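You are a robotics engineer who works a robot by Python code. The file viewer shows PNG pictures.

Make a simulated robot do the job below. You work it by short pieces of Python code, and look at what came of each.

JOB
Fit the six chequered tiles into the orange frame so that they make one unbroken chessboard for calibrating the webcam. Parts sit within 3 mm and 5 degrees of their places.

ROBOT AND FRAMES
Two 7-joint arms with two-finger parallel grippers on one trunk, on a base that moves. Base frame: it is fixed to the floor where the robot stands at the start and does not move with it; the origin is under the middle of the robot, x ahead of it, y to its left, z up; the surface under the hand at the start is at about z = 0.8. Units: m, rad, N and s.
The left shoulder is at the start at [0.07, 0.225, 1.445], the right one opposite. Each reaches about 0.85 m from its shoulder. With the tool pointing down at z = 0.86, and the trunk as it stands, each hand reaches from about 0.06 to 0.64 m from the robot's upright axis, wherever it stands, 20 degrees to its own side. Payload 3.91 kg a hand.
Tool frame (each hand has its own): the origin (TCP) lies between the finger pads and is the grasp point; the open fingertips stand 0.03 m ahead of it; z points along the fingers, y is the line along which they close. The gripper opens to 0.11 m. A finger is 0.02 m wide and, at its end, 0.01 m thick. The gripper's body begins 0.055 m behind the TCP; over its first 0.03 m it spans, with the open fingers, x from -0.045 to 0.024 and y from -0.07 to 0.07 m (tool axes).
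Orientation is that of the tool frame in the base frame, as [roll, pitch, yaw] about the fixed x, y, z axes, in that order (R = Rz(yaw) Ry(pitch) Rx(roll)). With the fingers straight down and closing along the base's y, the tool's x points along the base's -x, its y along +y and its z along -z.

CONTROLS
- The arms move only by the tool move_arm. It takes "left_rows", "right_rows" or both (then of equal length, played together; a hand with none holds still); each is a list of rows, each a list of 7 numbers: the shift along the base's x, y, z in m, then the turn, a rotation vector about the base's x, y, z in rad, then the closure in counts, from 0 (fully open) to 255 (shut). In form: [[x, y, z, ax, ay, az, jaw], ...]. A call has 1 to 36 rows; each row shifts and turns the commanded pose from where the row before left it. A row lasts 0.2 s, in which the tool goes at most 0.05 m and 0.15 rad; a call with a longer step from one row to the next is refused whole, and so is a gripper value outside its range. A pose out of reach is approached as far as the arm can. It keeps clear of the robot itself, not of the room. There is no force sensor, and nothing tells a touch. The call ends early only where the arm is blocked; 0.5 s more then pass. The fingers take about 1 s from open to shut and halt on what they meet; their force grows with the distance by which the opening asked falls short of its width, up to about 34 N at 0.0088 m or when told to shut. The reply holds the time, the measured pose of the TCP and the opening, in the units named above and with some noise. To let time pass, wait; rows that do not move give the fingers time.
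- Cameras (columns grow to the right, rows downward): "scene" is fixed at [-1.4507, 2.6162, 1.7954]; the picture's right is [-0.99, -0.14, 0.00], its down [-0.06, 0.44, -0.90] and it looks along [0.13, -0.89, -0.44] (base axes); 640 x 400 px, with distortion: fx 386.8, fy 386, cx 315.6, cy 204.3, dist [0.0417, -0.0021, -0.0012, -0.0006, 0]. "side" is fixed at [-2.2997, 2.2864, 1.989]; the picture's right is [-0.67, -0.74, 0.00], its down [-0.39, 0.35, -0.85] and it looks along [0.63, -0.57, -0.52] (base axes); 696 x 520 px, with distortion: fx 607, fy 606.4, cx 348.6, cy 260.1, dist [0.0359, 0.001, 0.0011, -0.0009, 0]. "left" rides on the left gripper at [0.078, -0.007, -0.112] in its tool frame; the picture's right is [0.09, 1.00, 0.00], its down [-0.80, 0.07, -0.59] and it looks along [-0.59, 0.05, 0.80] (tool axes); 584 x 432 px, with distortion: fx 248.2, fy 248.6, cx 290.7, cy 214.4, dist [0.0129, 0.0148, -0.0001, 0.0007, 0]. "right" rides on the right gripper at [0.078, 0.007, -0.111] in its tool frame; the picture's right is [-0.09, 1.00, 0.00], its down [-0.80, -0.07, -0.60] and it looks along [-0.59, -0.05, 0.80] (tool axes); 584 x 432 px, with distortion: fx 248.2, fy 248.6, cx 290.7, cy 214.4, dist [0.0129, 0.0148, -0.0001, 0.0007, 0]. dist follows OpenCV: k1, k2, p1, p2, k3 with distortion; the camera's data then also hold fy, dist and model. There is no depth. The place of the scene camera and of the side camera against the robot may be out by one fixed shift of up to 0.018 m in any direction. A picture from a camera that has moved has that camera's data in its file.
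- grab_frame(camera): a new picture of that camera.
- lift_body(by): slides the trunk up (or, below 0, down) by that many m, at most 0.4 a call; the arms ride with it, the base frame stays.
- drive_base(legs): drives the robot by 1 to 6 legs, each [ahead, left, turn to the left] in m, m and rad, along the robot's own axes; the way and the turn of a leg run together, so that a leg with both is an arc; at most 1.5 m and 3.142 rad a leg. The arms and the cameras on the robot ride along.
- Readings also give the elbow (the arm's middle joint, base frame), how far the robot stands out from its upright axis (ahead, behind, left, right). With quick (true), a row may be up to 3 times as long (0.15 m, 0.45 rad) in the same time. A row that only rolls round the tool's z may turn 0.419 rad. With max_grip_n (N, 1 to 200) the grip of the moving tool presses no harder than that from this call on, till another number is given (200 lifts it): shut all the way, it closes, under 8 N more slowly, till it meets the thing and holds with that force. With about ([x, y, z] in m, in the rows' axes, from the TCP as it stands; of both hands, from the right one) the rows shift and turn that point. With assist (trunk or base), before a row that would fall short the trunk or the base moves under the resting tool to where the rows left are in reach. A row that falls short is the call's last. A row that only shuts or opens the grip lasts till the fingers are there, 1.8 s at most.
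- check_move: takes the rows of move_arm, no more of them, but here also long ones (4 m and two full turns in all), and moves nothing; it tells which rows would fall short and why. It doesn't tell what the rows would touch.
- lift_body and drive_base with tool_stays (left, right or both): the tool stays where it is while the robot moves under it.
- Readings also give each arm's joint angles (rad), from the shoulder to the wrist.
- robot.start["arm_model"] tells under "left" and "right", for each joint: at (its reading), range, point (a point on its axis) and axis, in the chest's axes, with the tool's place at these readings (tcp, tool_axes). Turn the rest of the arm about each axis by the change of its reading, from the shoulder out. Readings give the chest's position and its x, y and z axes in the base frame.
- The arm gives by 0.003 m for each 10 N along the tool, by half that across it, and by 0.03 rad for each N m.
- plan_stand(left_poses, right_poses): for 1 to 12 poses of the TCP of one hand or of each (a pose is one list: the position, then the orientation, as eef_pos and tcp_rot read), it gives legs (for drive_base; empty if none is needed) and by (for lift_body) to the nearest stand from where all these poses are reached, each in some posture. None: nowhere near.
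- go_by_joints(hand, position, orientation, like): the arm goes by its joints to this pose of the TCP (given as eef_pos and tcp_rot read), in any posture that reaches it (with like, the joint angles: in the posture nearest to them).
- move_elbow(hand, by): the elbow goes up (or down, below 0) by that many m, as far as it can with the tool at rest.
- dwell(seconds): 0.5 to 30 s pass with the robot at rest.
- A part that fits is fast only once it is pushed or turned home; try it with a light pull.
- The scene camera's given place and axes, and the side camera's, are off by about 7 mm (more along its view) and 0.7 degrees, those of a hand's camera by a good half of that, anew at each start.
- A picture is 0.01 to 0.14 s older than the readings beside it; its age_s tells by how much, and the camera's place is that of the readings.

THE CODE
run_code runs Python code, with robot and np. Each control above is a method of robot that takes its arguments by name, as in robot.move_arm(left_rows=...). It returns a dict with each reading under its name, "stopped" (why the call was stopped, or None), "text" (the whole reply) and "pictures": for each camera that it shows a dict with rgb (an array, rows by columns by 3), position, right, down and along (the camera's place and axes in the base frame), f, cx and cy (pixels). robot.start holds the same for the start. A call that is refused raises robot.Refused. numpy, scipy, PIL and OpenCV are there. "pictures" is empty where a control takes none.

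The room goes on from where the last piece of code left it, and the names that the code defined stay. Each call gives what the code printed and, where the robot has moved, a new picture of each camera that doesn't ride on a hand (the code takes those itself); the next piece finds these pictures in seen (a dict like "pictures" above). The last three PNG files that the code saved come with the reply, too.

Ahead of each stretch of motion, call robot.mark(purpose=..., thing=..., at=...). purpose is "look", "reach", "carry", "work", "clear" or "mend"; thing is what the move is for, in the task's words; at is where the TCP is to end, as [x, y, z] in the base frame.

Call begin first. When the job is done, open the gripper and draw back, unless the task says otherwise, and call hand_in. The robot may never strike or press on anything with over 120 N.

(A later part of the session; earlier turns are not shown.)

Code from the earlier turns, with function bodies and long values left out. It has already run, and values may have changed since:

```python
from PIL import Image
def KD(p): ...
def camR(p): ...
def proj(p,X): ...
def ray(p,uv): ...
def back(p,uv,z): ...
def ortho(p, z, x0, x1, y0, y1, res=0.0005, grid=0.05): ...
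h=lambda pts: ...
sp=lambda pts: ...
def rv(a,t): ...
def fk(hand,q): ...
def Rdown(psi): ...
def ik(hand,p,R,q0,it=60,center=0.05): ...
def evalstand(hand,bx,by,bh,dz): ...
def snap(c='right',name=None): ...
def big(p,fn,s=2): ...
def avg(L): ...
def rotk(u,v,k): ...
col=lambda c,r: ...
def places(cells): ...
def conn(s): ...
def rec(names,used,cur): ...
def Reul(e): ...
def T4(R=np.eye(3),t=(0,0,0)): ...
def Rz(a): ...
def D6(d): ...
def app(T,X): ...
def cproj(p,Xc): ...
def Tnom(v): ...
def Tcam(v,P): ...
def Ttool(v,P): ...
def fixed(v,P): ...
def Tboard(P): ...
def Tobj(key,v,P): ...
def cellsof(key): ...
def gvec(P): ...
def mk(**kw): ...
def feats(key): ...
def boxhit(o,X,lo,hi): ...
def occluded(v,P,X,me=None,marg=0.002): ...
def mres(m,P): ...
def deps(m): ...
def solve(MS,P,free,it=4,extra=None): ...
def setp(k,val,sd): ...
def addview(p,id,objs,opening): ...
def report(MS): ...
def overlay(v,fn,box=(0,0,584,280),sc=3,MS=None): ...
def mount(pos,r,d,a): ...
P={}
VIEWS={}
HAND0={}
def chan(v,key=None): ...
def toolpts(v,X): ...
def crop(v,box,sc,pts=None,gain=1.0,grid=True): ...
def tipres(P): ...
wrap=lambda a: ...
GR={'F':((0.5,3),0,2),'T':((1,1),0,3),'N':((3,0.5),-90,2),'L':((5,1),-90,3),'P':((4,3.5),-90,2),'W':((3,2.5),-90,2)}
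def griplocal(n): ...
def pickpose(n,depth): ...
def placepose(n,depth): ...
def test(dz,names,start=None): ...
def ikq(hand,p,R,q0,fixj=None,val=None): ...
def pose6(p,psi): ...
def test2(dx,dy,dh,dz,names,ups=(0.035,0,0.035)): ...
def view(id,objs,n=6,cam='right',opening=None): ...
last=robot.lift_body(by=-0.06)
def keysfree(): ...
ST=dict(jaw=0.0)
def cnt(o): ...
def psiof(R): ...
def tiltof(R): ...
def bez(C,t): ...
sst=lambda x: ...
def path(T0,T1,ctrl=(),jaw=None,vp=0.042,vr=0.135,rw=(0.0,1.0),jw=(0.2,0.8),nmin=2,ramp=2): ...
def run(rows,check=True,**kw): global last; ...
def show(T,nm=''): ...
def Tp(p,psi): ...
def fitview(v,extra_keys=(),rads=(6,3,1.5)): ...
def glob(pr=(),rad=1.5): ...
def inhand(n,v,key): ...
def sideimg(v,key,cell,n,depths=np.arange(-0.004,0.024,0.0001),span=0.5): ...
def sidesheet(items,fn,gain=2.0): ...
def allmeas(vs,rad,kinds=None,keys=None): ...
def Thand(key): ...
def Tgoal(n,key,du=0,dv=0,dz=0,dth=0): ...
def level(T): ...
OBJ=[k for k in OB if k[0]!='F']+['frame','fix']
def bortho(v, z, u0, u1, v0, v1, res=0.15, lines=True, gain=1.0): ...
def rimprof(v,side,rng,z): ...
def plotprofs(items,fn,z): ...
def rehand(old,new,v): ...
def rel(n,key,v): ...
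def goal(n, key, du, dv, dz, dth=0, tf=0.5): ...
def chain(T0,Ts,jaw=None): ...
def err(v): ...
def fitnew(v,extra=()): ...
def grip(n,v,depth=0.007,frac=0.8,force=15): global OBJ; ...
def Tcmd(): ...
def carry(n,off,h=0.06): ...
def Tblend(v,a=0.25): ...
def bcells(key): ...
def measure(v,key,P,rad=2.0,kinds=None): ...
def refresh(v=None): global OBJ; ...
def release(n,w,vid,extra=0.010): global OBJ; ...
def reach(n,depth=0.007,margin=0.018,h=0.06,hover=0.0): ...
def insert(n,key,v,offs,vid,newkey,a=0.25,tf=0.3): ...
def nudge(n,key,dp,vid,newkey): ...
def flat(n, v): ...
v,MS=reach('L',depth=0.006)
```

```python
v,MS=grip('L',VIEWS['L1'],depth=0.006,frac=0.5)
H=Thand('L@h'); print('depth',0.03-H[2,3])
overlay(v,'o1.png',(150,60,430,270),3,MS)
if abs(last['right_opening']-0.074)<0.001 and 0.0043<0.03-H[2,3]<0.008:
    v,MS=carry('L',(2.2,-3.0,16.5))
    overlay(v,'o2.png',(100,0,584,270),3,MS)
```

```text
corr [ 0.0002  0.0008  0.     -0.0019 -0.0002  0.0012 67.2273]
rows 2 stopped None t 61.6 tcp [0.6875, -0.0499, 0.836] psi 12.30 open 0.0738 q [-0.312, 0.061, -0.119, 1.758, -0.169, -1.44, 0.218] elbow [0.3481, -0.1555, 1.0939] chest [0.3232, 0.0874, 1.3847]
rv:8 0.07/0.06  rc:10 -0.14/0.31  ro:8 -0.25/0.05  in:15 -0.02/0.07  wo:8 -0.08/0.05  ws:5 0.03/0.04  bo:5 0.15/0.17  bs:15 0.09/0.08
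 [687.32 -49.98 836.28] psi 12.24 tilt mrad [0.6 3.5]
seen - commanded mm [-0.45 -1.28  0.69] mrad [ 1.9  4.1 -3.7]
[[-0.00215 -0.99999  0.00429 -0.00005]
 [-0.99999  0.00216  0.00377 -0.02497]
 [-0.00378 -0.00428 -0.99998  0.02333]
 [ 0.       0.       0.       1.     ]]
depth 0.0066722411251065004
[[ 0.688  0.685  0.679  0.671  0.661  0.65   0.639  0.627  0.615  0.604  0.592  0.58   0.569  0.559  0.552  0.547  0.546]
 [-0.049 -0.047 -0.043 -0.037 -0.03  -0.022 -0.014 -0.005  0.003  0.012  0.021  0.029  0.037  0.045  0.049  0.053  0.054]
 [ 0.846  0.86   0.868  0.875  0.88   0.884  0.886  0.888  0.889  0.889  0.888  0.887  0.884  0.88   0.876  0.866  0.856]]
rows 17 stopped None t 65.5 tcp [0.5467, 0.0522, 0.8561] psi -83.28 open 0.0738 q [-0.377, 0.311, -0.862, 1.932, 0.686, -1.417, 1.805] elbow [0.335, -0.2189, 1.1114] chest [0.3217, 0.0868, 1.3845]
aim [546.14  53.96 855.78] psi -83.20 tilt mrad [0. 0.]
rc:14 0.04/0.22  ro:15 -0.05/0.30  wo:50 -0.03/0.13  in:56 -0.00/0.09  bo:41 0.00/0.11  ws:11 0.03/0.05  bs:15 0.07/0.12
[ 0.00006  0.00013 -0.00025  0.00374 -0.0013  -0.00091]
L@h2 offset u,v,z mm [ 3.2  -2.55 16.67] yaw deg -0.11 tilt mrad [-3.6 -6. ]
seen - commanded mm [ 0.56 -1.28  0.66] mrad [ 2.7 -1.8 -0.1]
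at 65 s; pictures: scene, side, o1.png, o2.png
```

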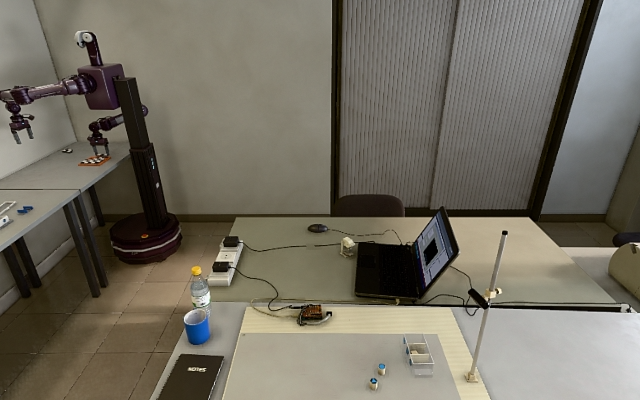

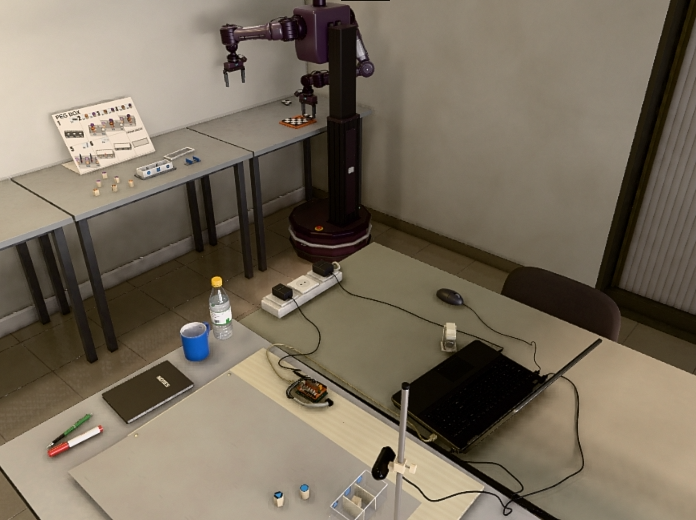

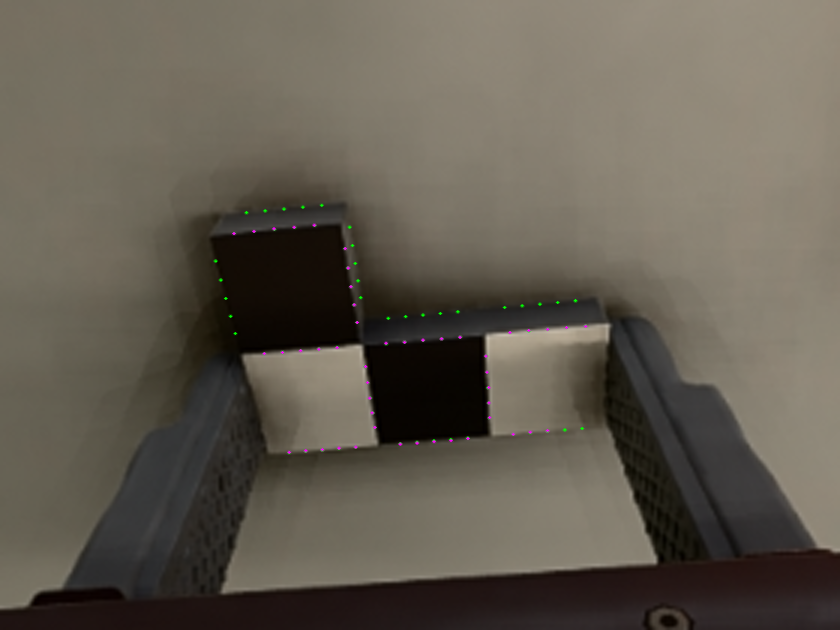

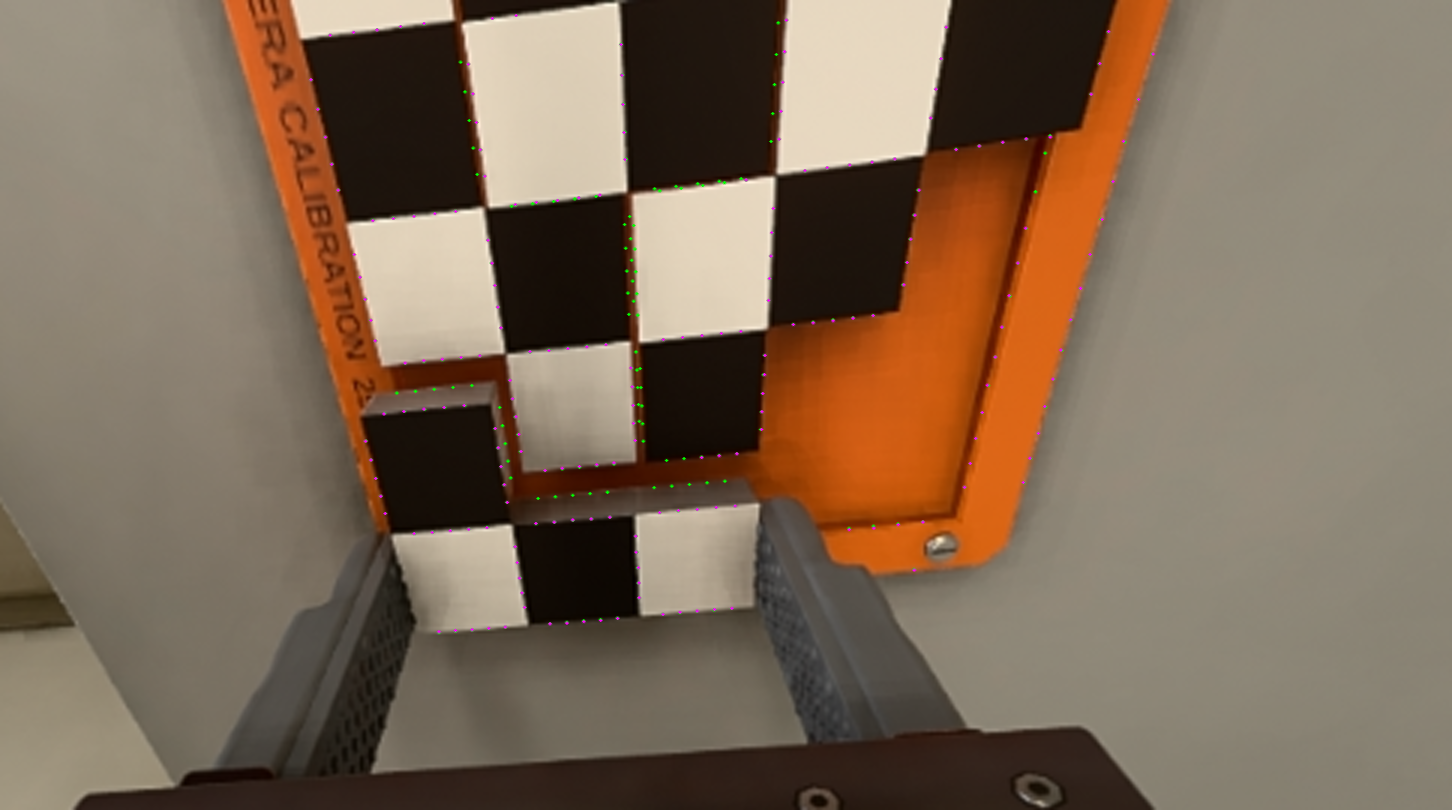

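```python
MS=glob(['m:right'])
v,MS=insert('L','L@h2',VIEWS['L3'],[(2.2,-2.6,12.5),(1.8,-2.3,8.5),(-0.2,-0.1,6),(-0.4,0.1,3),(-0.3,0.0,0.1)],'L4','L@h3',a=0.5)
overlay(v,'o2.png',(100,0,584,270),3,MS)
```

```text
bo:760 -0.00/0.14  bs:363 -0.02/0.14  in:1292 -0.01/0.09  wo:1031 0.00/0.09  ws:512 0.02/0.09  ro:522 -0.00/0.19  rc:712 -0.00/0.17  rv:14 -0.52/0.23
m:right [-0.00052 -0.00168 -0.00219  0.00276 -0.00424  0.00587] [0.0001  0.00012 0.00016 0.00042 0.00051 0.00058]
[[ 0.1  0.5 -3.9  1.7 -1.2  1.2]
 [ 0.2  0.4 -4.   0.   0.   0. ]
 [ 1.9  2.3 -2.5  0.   0.   0. ]
 [ 0.2  0.2 -3.   0.   0.   0. ]
 [-0.1 -0.1 -2.9  0.   0.   0. ]]
rows 5 stopped None t 66.7 tcp [0.5485, 0.0559, 0.8394] psi -83.17 open 0.0738 q [-0.393, 0.26, -0.822, 1.869, 0.656, -1.37, 1.784] elbow [0.3275, -0.2062, 1.1079] chest [0.3217, 0.0868, 1.3845]
ro:27 0.07/0.17  rc:12 0.16/0.09  in:63 -0.01/0.08  wo:51 -0.01/0.09  bo:39 0.04/0.17  ws:15 -0.02/0.15
[ 0.00001  0.00004 -0.00003 -0.0009  -0.00003 -0.00073]
L@h3 offset u,v,z mm [-0.56  0.06  0.27] yaw deg -0.09 tilt mrad [-3.1 -5.3]
seen - commanded mm [ 0.33 -0.61  0.64] mrad [ 1.  -1.2 -0.2]
F@f7 offset u,v,z mm [-0.16 -0.14  0.  ] yaw deg -0.26 tilt mrad [0. 0.]
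T@f7 offset u,v,z mm [-0.26  0.23  0.  ] yaw deg 0.08 tilt mrad [0. 0.]
N@f7 offset u,v,z mm [-0.73 -0.35  0.  ] yaw deg 0.03 tilt mrad [0. 0.]
W@f7 offset u,v,z mm [-0.66  0.67  0.  ] yaw deg -0.14 tilt mrad [0. 0.]
at 67 s; pictures: scene, side, o2.png
```

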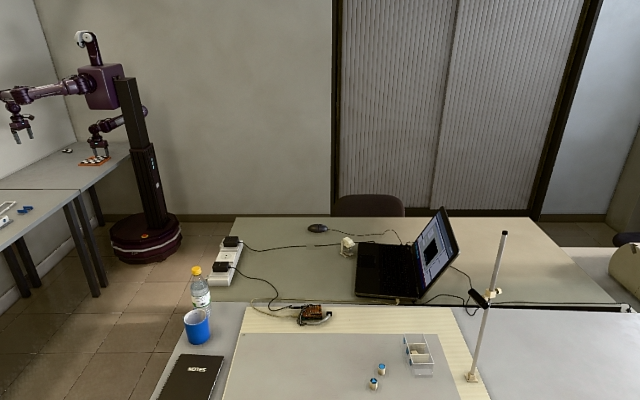

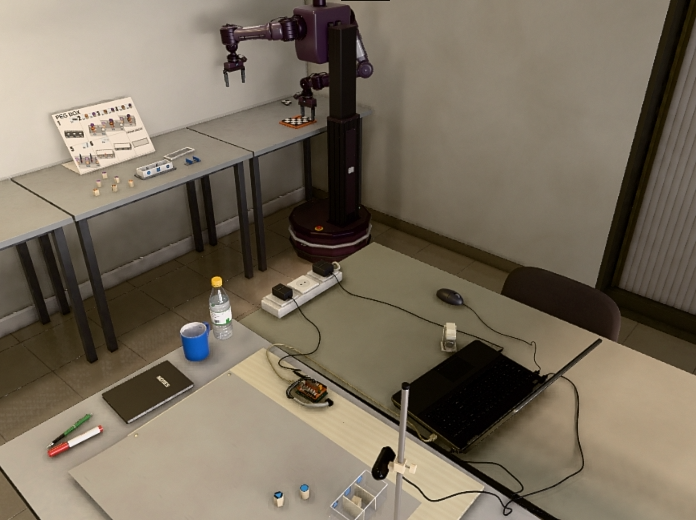

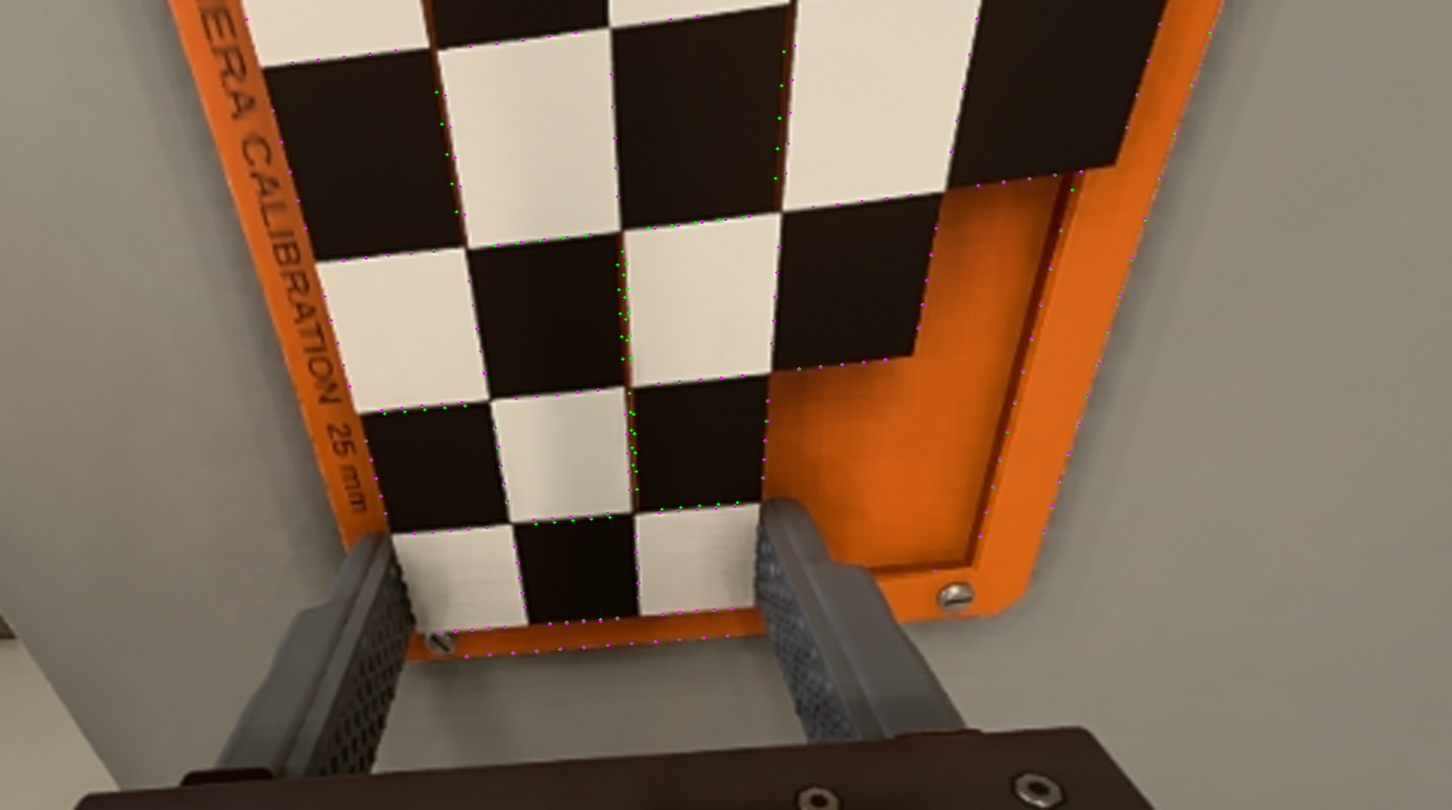

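```python
v,MS=release('L',0.075,'L5')
Image.fromarray(bortho(v,12,-20,170,-20,145,res=0.2)).save('o2.png')
GR['P']=((4.12,3.5),-90,2); BIAS=np.array([0.0,-0.0005,0.0])
if np.abs(P['L@f'][:2]).max()<0.0015:
    v,MS=reach('P',depth=0.0048); overlay(v,'o1.png',(0,0,584,280),2,MS)
```

```text
rows 1 stopped None t 67.7 tcp [0.5481, 0.0562, 0.8395] psi -83.17 open 0.0848 q [-0.391, 0.262, -0.826, 1.869, 0.658, -1.374, 1.785] elbow [0.3275, -0.2062, 1.1079] chest [0.3218, 0.0868, 1.3845]
ro:28 0.04/0.15  rc:12 0.12/0.08  in:64 -0.02/0.10  wo:61 -0.00/0.12  bo:39 -0.02/0.15  ws:15 -0.02/0.09
seen - commanded mm [-0.09 -0.31  0.73] mrad [ 0.  -0.4 -0.2]
F@f8 offset u,v,z mm [-0.21 -0.14  0.  ] yaw deg -0.42 tilt mrad [0. 0.]
T@f8 offset u,v,z mm [-0.36  0.27  0.  ] yaw deg -0.07 tilt mrad [0. 0.]
N@f8 offset u,v,z mm [-0.83 -0.38  0.  ] yaw deg -0.01 tilt mrad [0. 0.]
W@f8 offset u,v,z mm [-0.75  0.65  0.  ] yaw deg -0.13 tilt mrad [0. 0.]
L@f offset u,v,z mm [-1.26 -0.11  0.  ] yaw deg -0.07 tilt mrad [0. 0.]
[[ 0.549  0.561  0.582  0.614  0.648  0.685  0.723  0.762  0.801  0.84   0.878  0.906  0.917  0.917]
 [ 0.057  0.053  0.046  0.036  0.025  0.013  0.    -0.013 -0.025 -0.038 -0.051 -0.06  -0.063 -0.063]
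 [ 0.85   0.865  0.873  0.88   0.884  0.886  0.887  0.887  0.885  0.882  0.875  0.864  0.847  0.837]]
rows 14 stopped None t 71.1 tcp [0.9163, -0.0651, 0.8348] psi -11.44 open 0.0686 q [0.459, 0.024, -0.003, 0.897, -0.119, -1.349, 0.44] elbow [0.5662, -0.116, 1.123] chest [0.325, 0.087, 1.3845]
aim [917.45 -63.41 837.04] psi -11.18 tilt mrad [0. 0.]
in:25 -0.03/0.09  wo:25 -0.02/0.07  bo:6 0.12/0.12  ws:10 0.01/0.08
seen [915.17 -65.88 835.42] psi -11.48 tilt mrad [1.1 2.3]
seen - commanded mm [-2.29 -2.97 -1.63] mrad [ 0.8  2.9 -4.2]
at 71 s; pictures: scene, side, o2.png, o1.png
```

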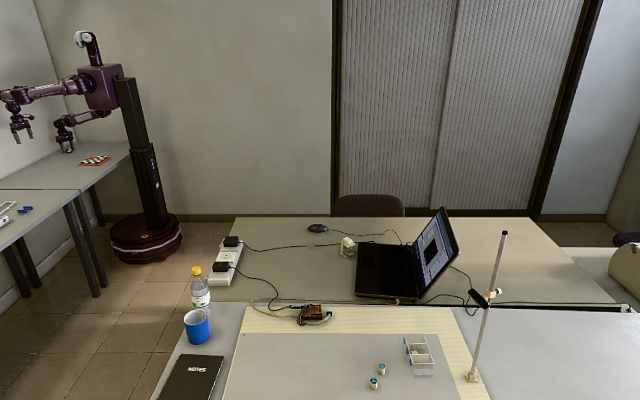

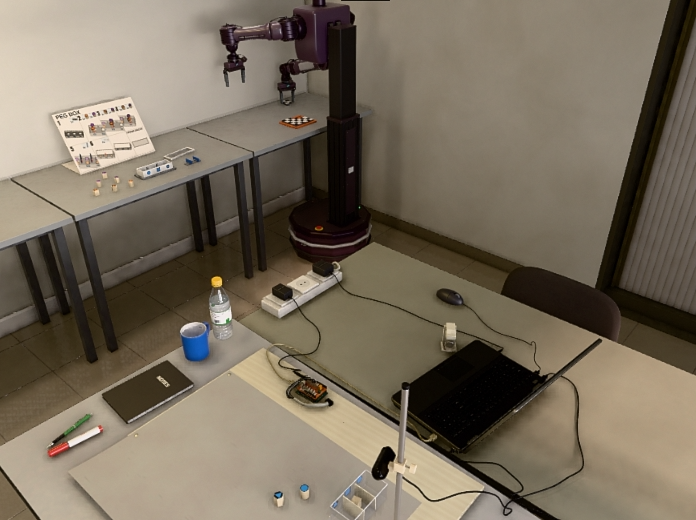

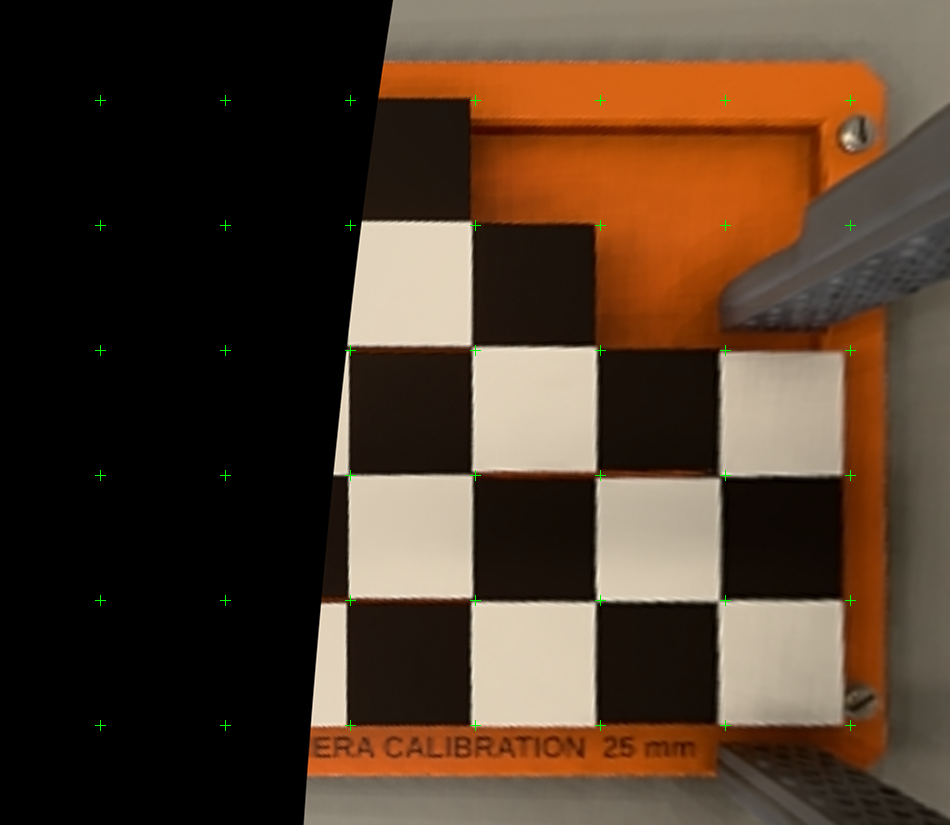

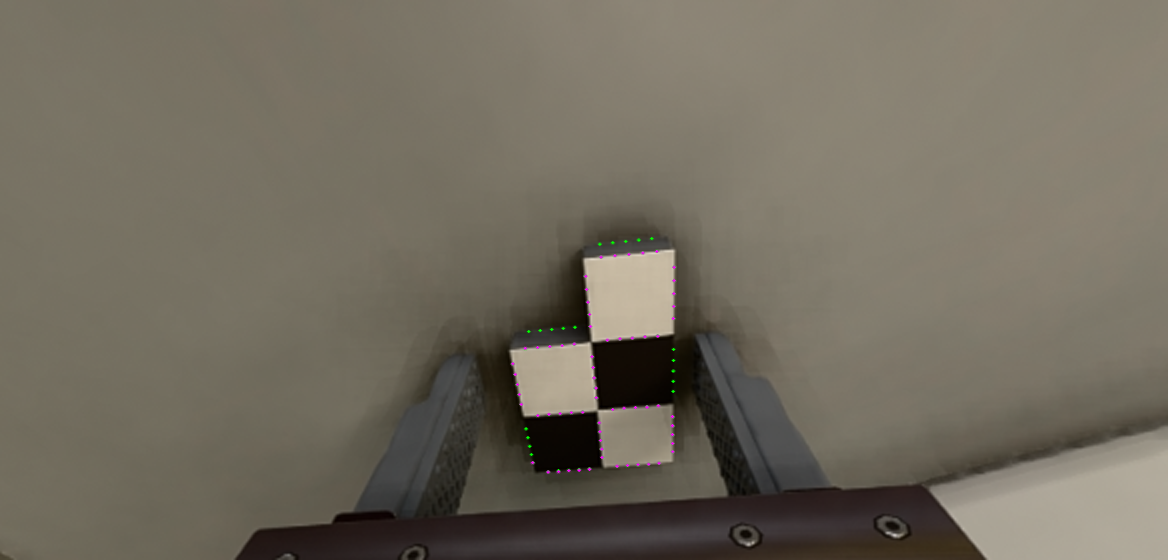

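```python
v,MS=grip('P',VIEWS['P1'],depth=0.0048,frac=0.7)
H=Thand('P@h'); print('depth',0.03-H[2,3])
overlay(v,'o1.png',(150,60,430,270),3,MS)
BIAS=np.array([0.0002,-0.0005,0.0003])
if abs(last['right_opening']-0.049)<0.001 and 0.004<0.03-H[2,3]<0.0072:
    v,MS=carry('P',(2.0,3.0,16.5))
    overlay(v,'o2.png',(0,0,484,270),3,MS)
```

```text
corr [  0.0016   0.0017   0.0011  -0.0008  -0.0016   0.0036 125.1818]
rows 2 stopped None t 73.7 tcp [0.917, -0.0623, 0.8377] psi -11.15 open 0.0486 q [0.463, 0.023, -0.012, 0.895, -0.115, -1.353, 0.44] elbow [0.5685, -0.115, 1.1248] chest [0.3251, 0.087, 1.3845]
in:24 -0.01/0.08  wo:16 -0.01/0.05  bo:5 0.12/0.08  ws:10 0.00/0.10
 [917.44 -62.57 836.53] psi -11.10 tilt mrad [-0.1 -0.3]
seen - commanded mm [-1.61 -1.38 -1.66] mrad [ 0.3  1.9 -1.2]
[[ 0.00097 -1.      -0.0007   0.00367]
 [-0.99999 -0.00097 -0.00303  0.01258]
 [ 0.00303  0.00071 -1.       0.02504]
 [ 0.       0.       0.       1.     ]]
depth 0.0049644843704367
[[ 0.919  0.912  0.896  0.87   0.84   0.808  0.775  0.741  0.707  0.675  0.645  0.625  0.613  0.611]
 [-0.061 -0.058 -0.051 -0.039 -0.024 -0.009  0.007  0.023  0.038  0.054  0.068  0.077  0.083  0.084]
 [ 0.848  0.863  0.873  0.881  0.886  0.889  0.891  0.891  0.89   0.888  0.883  0.877  0.867  0.857]]
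rows 14 stopped None t 77.5 tcp [0.6114, 0.0848, 0.8577] psi -83.23 open 0.0486 q [-0.218, 0.157, -0.794, 1.778, 0.66, -1.497, 1.731] elbow [0.3717, -0.1685, 1.0877] chest [0.3227, 0.0871, 1.3844]
aim [611.45  83.53 857.44] psi -82.99 tilt mrad [0. 0.]
ro:17 0.08/0.61  wo:96 0.02/0.11  in:104 -0.02/0.11  bo:25 -0.06/0.14  ws:30 -0.01/0.08  bs:1 0.32/0.00
[ 0.00007  0.00002  0.00008 -0.00299  0.00169  0.00048]
P@h2 offset u,v,z mm [ 0.85  4.03 16.96] yaw deg -0.22 tilt mrad [2.6 7.2]
seen - commanded mm [1.23 0.74 0.72] mrad [ 3.8  2.2 -3.3]
at 78 s; pictures: scene, side, o1.png, o2.png
```

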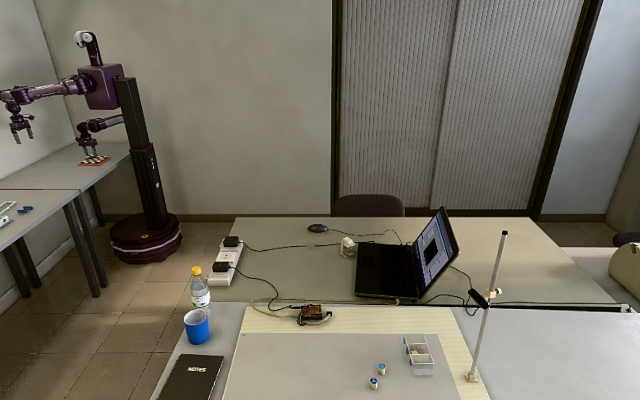

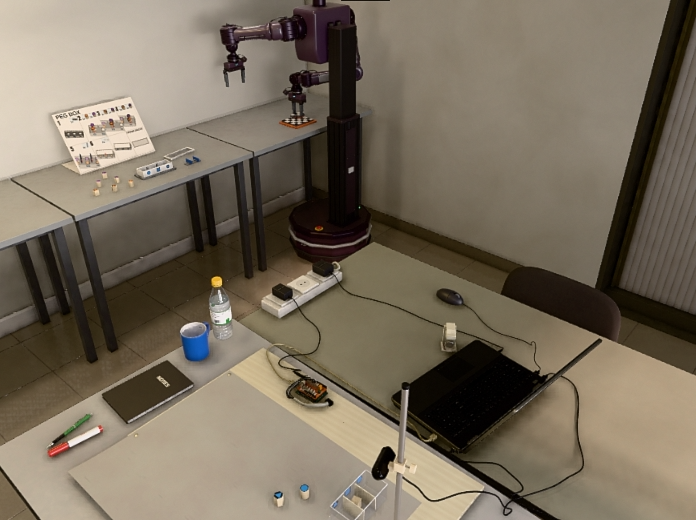

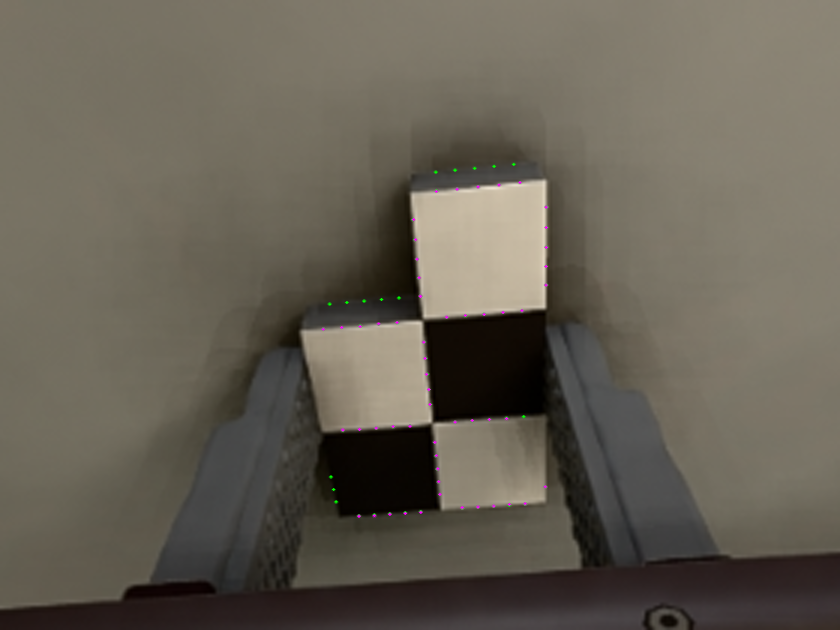

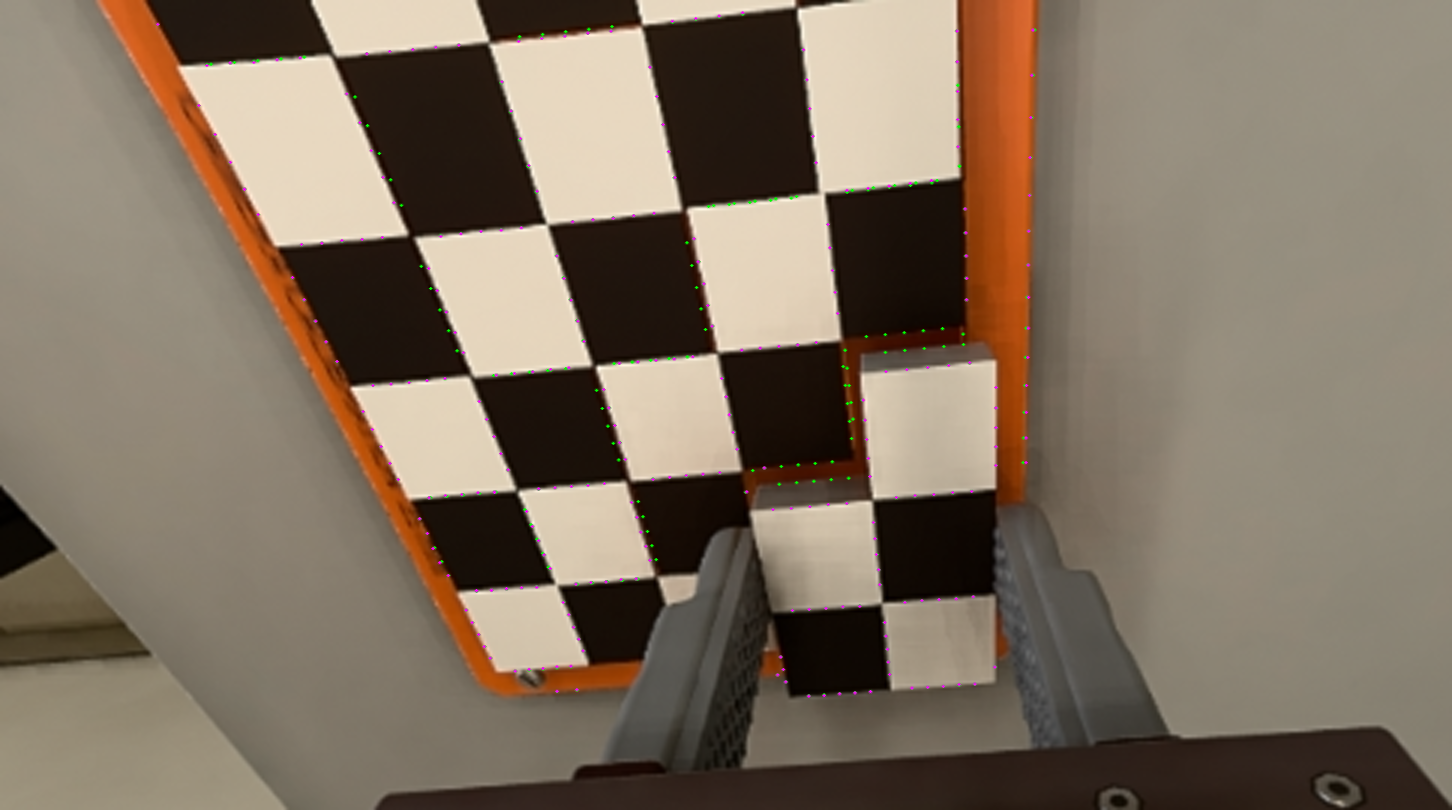

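```python
MS=glob(['m:right'])
print('depth',0.03-Thand('P@h2')[2,3]); rel('P','P@h2',VIEWS['P3'])
v,MS=insert('P','P@h2',VIEWS['P3'],[(1.3,3.0,12.8),(1.2,2.5,9.5),(0.3,0.9,8.4),(-0.3,-0.5,7.8)],'P4','P@h3',a=0.4)
overlay(v,'o2.png',(0,0,484,270),3,MS)
```

```text
bo:876 -0.00/0.14  bs:364 -0.02/0.14  in:1573 -0.00/0.09  wo:1280 0.00/0.09  ws:589 0.02/0.09  ro:594 -0.01/0.19  rc:739 -0.00/0.17  rv:12 -0.53/0.14
m:right [-0.00052 -0.00169 -0.0022   0.0028  -0.00414  0.00566] [0.0001  0.00012 0.00015 0.00039 0.00048 0.00054]
depth 0.005044258060489224
P@h2 offset u,v,z mm [ 0.83  4.01 17.01] yaw deg -0.22 tilt mrad [2.5 6.6]
[[-0.4  0.3 -3.9 -2.2 -0.2  1.3]
 [-0.5  0.  -3.3  0.   0.   0. ]
 [-1.7  0.7 -1.1  0.   0.   0. ]
 [-1.5  0.4 -0.6  0.   0.   0. ]]
rows 4 stopped None t 78.6 tcp [0.6066, 0.0842, 0.8493] psi -83.23 open 0.0486 q [-0.236, 0.147, -0.787, 1.761, 0.656, -1.466, 1.726] elbow [0.3643, -0.1652, 1.0919] chest [0.3227, 0.0871, 1.3844]
ro:15 -0.04/0.33  wo:95 0.01/0.08  in:103 -0.00/0.08  bo:24 -0.01/0.17  ws:29 -0.01/0.06
[-0.00001  0.       0.00001 -0.0006  -0.00069  0.00002]
P@h3 offset u,v,z mm [ 0.03 -0.77  8.59] yaw deg -0.18 tilt mrad [2.9 7.2]
seen - commanded mm [ 0.36 -0.39  1.27] mrad [ 5.7  1.1 -3.8]
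F@f9 offset u,v,z mm [-0.35 -0.1   0.  ] yaw deg -0.09 tilt mrad [0. 0.]
T@f9 offset u,v,z mm [-0.37  0.28  0.  ] yaw deg -0.06 tilt mrad [0. 0.]
N@f9 offset u,v,z mm [-0.85 -0.37  0.  ] yaw deg -0.01 tilt mrad [0. 0.]
W@f9 offset u,v,z mm [-0.76 -0.23  0.  ] yaw deg -0.26 tilt mrad [0. 0.]
L@f9 offset u,v,z mm [-1.23 -0.49  0.  ] yaw deg -0.08 tilt mrad [0. 0.]
at 79 s; pictures: scene, side, o2.png
```

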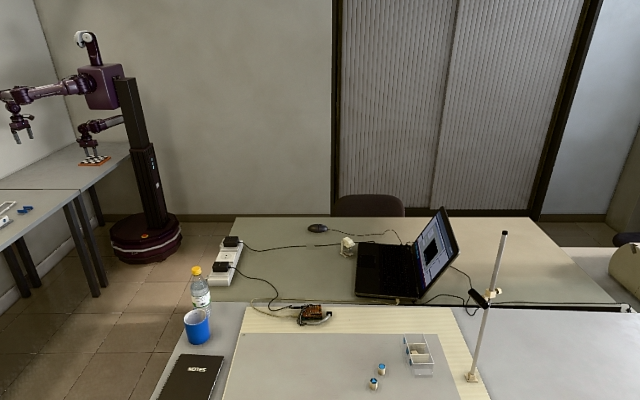

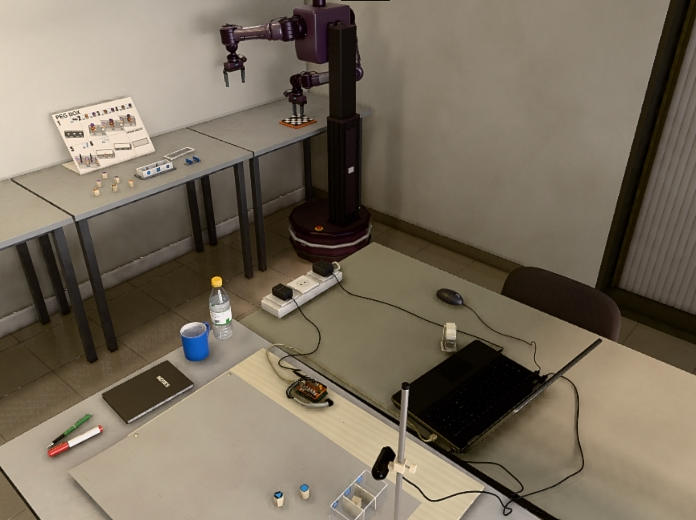

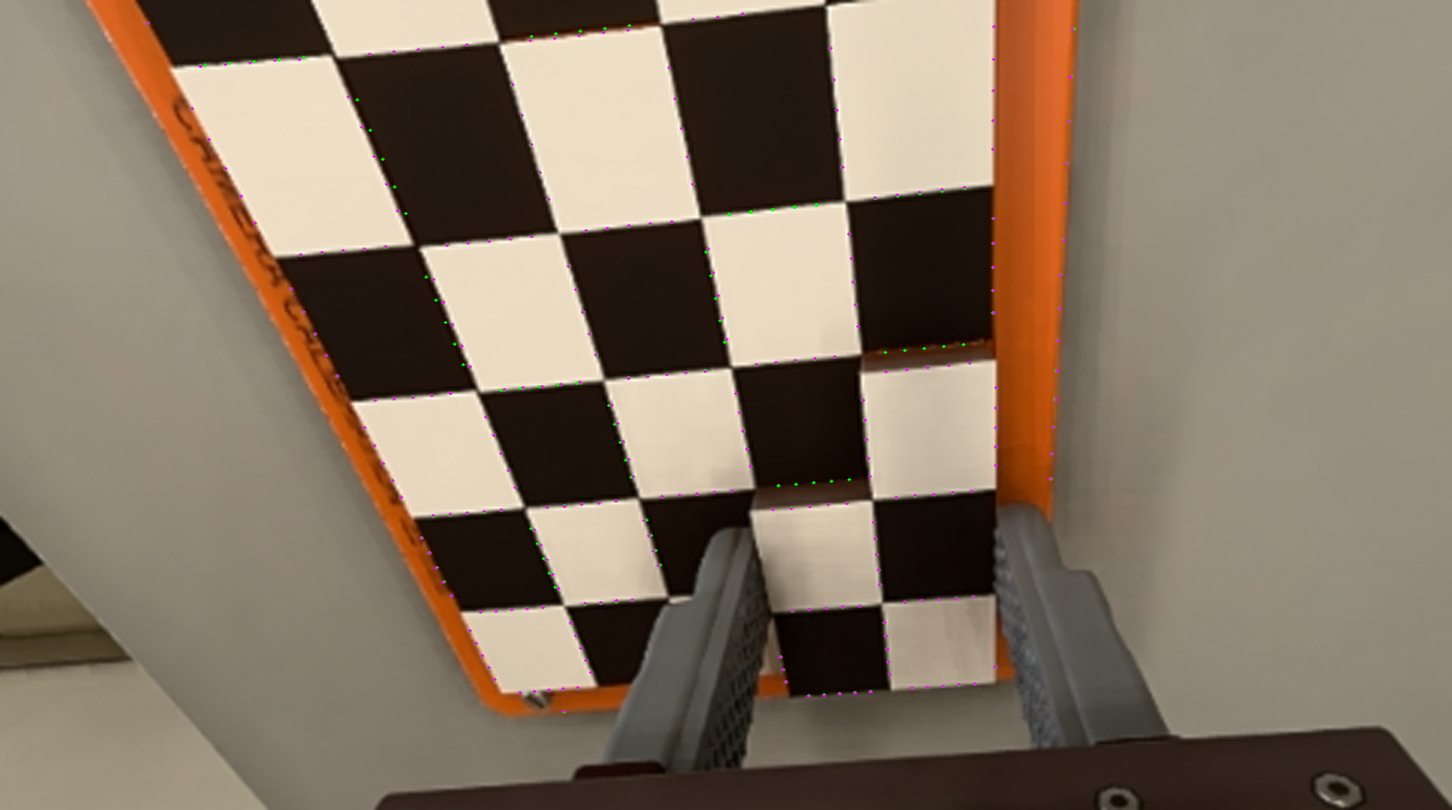

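```python
v,MS=release('P',0.05,'P5')
flat('P',v)
Image.fromarray(crop(v,(150,80,410,250),5)).save('o1.png')
Image.fromarray(bortho(v,12,-20,170,-20,145,res=0.2)).save('o2.png')
```

```text
rows 1 stopped None t 79.4 tcp [0.6065, 0.0847, 0.8495] psi -83.11 open 0.0598 q [-0.22, 0.155, -0.806, 1.754, 0.665, -1.477, 1.738] elbow [0.3704, -0.1705, 1.0881] chest [0.3226, 0.0871, 1.3844]
ro:25 0.04/0.20  rc:4 0.21/0.08  wo:102 -0.01/0.10  in:100 -0.01/0.07  bo:25 0.13/0.20  ws:38 -0.01/0.07
seen - commanded mm [ 0.24 -0.    1.37] mrad [-3.7  2.2 -4.2]
F@f10 offset u,v,z mm [-0.26 -0.05  0.  ] yaw deg -0.18 tilt mrad [0. 0.]
T@f10 offset u,v,z mm [-0.26  0.27  0.  ] yaw deg -0.00 tilt mrad [0. 0.]
N@f10 offset u,v,z mm [-0.74 -0.35  0.  ] yaw deg -0.02 tilt mrad [0. 0.]
W@f10 offset u,v,z mm [-0.75 -0.23  0.  ] yaw deg -0.24 tilt mrad [0. 0.]
L@f10 offset u,v,z mm [-1.24 -0.5   0.  ] yaw deg 0.03 tilt mrad [0. 0.]
P@f offset u,v,z mm [-0.58 -0.81  0.  ] yaw deg -0.21 tilt mrad [0. 0.]
P@x offset u,v,z mm [-0.5  -0.81 -0.15] yaw deg -0.21 tilt mrad [ 1.7 -2.9]
   sd [0.     0.0001 0.0002 0.0028 0.0036 0.0011]
at 79 s; pictures: scene, side, o1.png, o2.png
```

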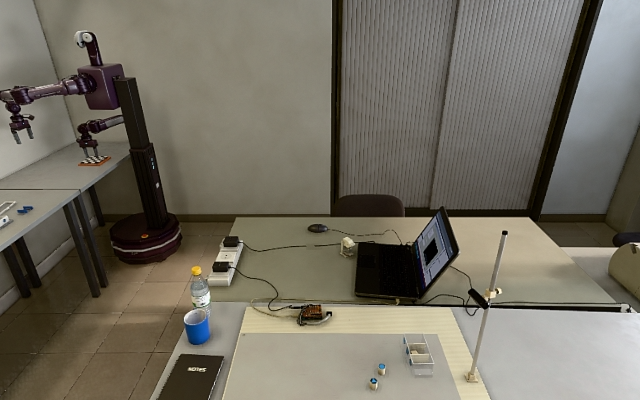

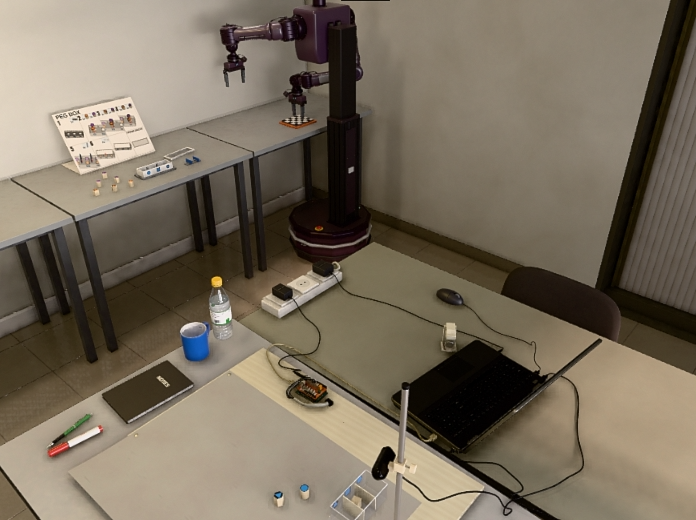

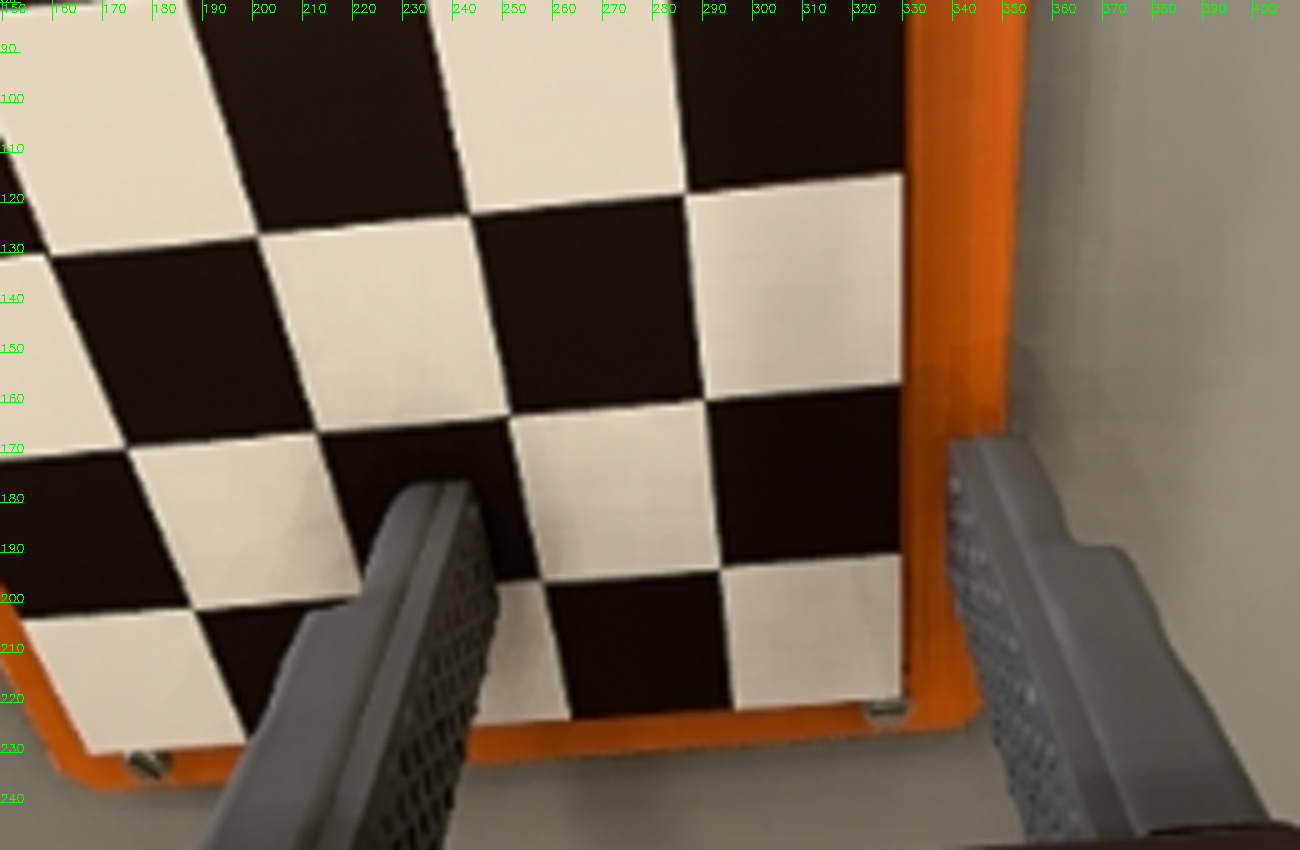

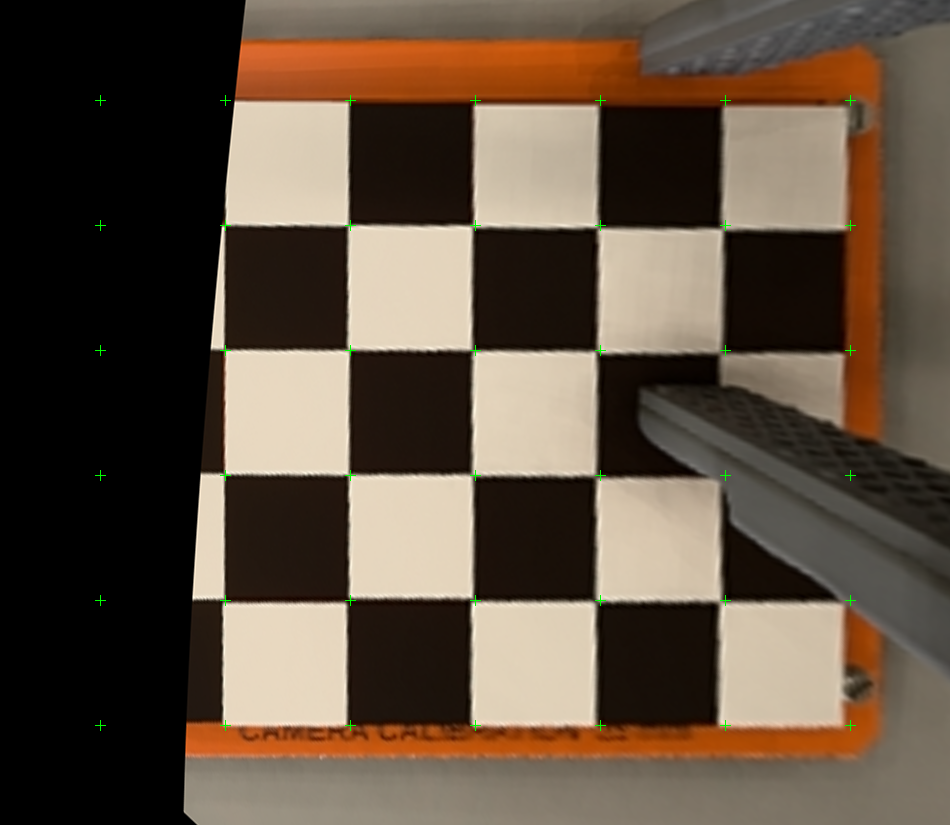

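```python
T0=Tcmd(); pt=app(Tboard(P),np.array([[0.060,0.062,0]]))[0]; pt[2]=0.96
T1=Tp(pt,psiof(T0[:3,:3]))
rows=path(T0,T1,[T0[:3,3]+[0,0,0.06]],jaw=0.0,jw=(0.15,0.8))
robot.mark(purpose='clear',thing='chessboard',at=[float(x) for x in pt])
run(rows)
ks=refresh(); v=view('end',OBJ); MS=fitnew(v,ks)
for k in ks: rel(k[0],k,v)
print('free fits:')
for n in 'FTNWLP': flat(n,v)
print('board',P['board'],'opening',last['right_opening'],last['left_opening'])
big(v,'o1.png')
Image.fromarray(bortho(v,12,-25,175,-30,150,res=0.2)).save('o2.png')
```

```text
rows 5 stopped None t 80.9 tcp [0.5753, 0.1242, 0.9593] psi -83.17 open 0.1099 q [0.049, 0.3, -1.164, 2.037, 0.668, -1.831, 2.112] elbow [0.447, -0.1983, 1.0943] chest [0.3229, 0.0872, 1.3843]
rc:20 -0.15/0.21  ro:64 -0.07/0.18  bo:40 0.02/0.16  wo:105 -0.01/0.10  in:120 0.00/0.08  ws:30 0.01/0.11
F@f11 offset u,v,z mm [-0.11 -0.    0.  ] yaw deg -0.14 tilt mrad [0. 0.]
T@f11 offset u,v,z mm [-0.16  0.34  0.  ] yaw deg -0.02 tilt mrad [0. 0.]
N@f11 offset u,v,z mm [-0.66 -0.24  0.  ] yaw deg 0.03 tilt mrad [0. 0.]
W@f11 offset u,v,z mm [-0.64 -0.23  0.  ] yaw deg -0.29 tilt mrad [0. 0.]
L@f11 offset u,v,z mm [-1.13 -0.31  0.  ] yaw deg -0.06 tilt mrad [0. 0.]
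P@f11 offset u,v,z mm [-0.52 -0.75  0.  ] yaw deg -0.15 tilt mrad [0. 0.]
free fits:
F@x offset u,v,z mm [-0.12 -0.01  0.05] yaw deg -0.10 tilt mrad [ 6.3 -3.8]
   sd [0.0001 0.     0.0004 0.009  0.016  0.0019]
T@x offset u,v,z mm [-0.07  0.26 -0.43] yaw deg -0.04 tilt mrad [-1.   0.3]
   sd [0.0002 0.0001 0.001  0.0119 0.0167 0.0027]
N@x offset u,v,z mm [-0.72 -0.18  0.23] yaw deg -0.06 tilt mrad [-2.5  5.6]
   sd [0.0001 0.0002 0.0005 0.0085 0.0076 0.0025]
W@x offset u,v,z mm [-0.7  -0.23  0.22] yaw deg -0.18 tilt mrad [9.2 1.7]
   sd [0.0002 0.0001 0.0004 0.0118 0.0116 0.0029]
L@x offset u,v,z mm [-0.85 -0.39 -0.53] yaw deg -0.26 tilt mrad [-8.  -6.8]
   sd [0.0001 0.0003 0.0006 0.0081 0.0098 0.0053]
P@x offset u,v,z mm [-0.76 -0.8   0.51] yaw deg -0.14 tilt mrad [-0.8  3.6]
   sd [0.0001 0.0003 0.0006 0.0057 0.0075 0.0024]
board [ 0.50881  0.1776  -1.44929] opening 0.1099 0.1098
at 81 s; pictures: scene, side, o1.png, o2.png
```

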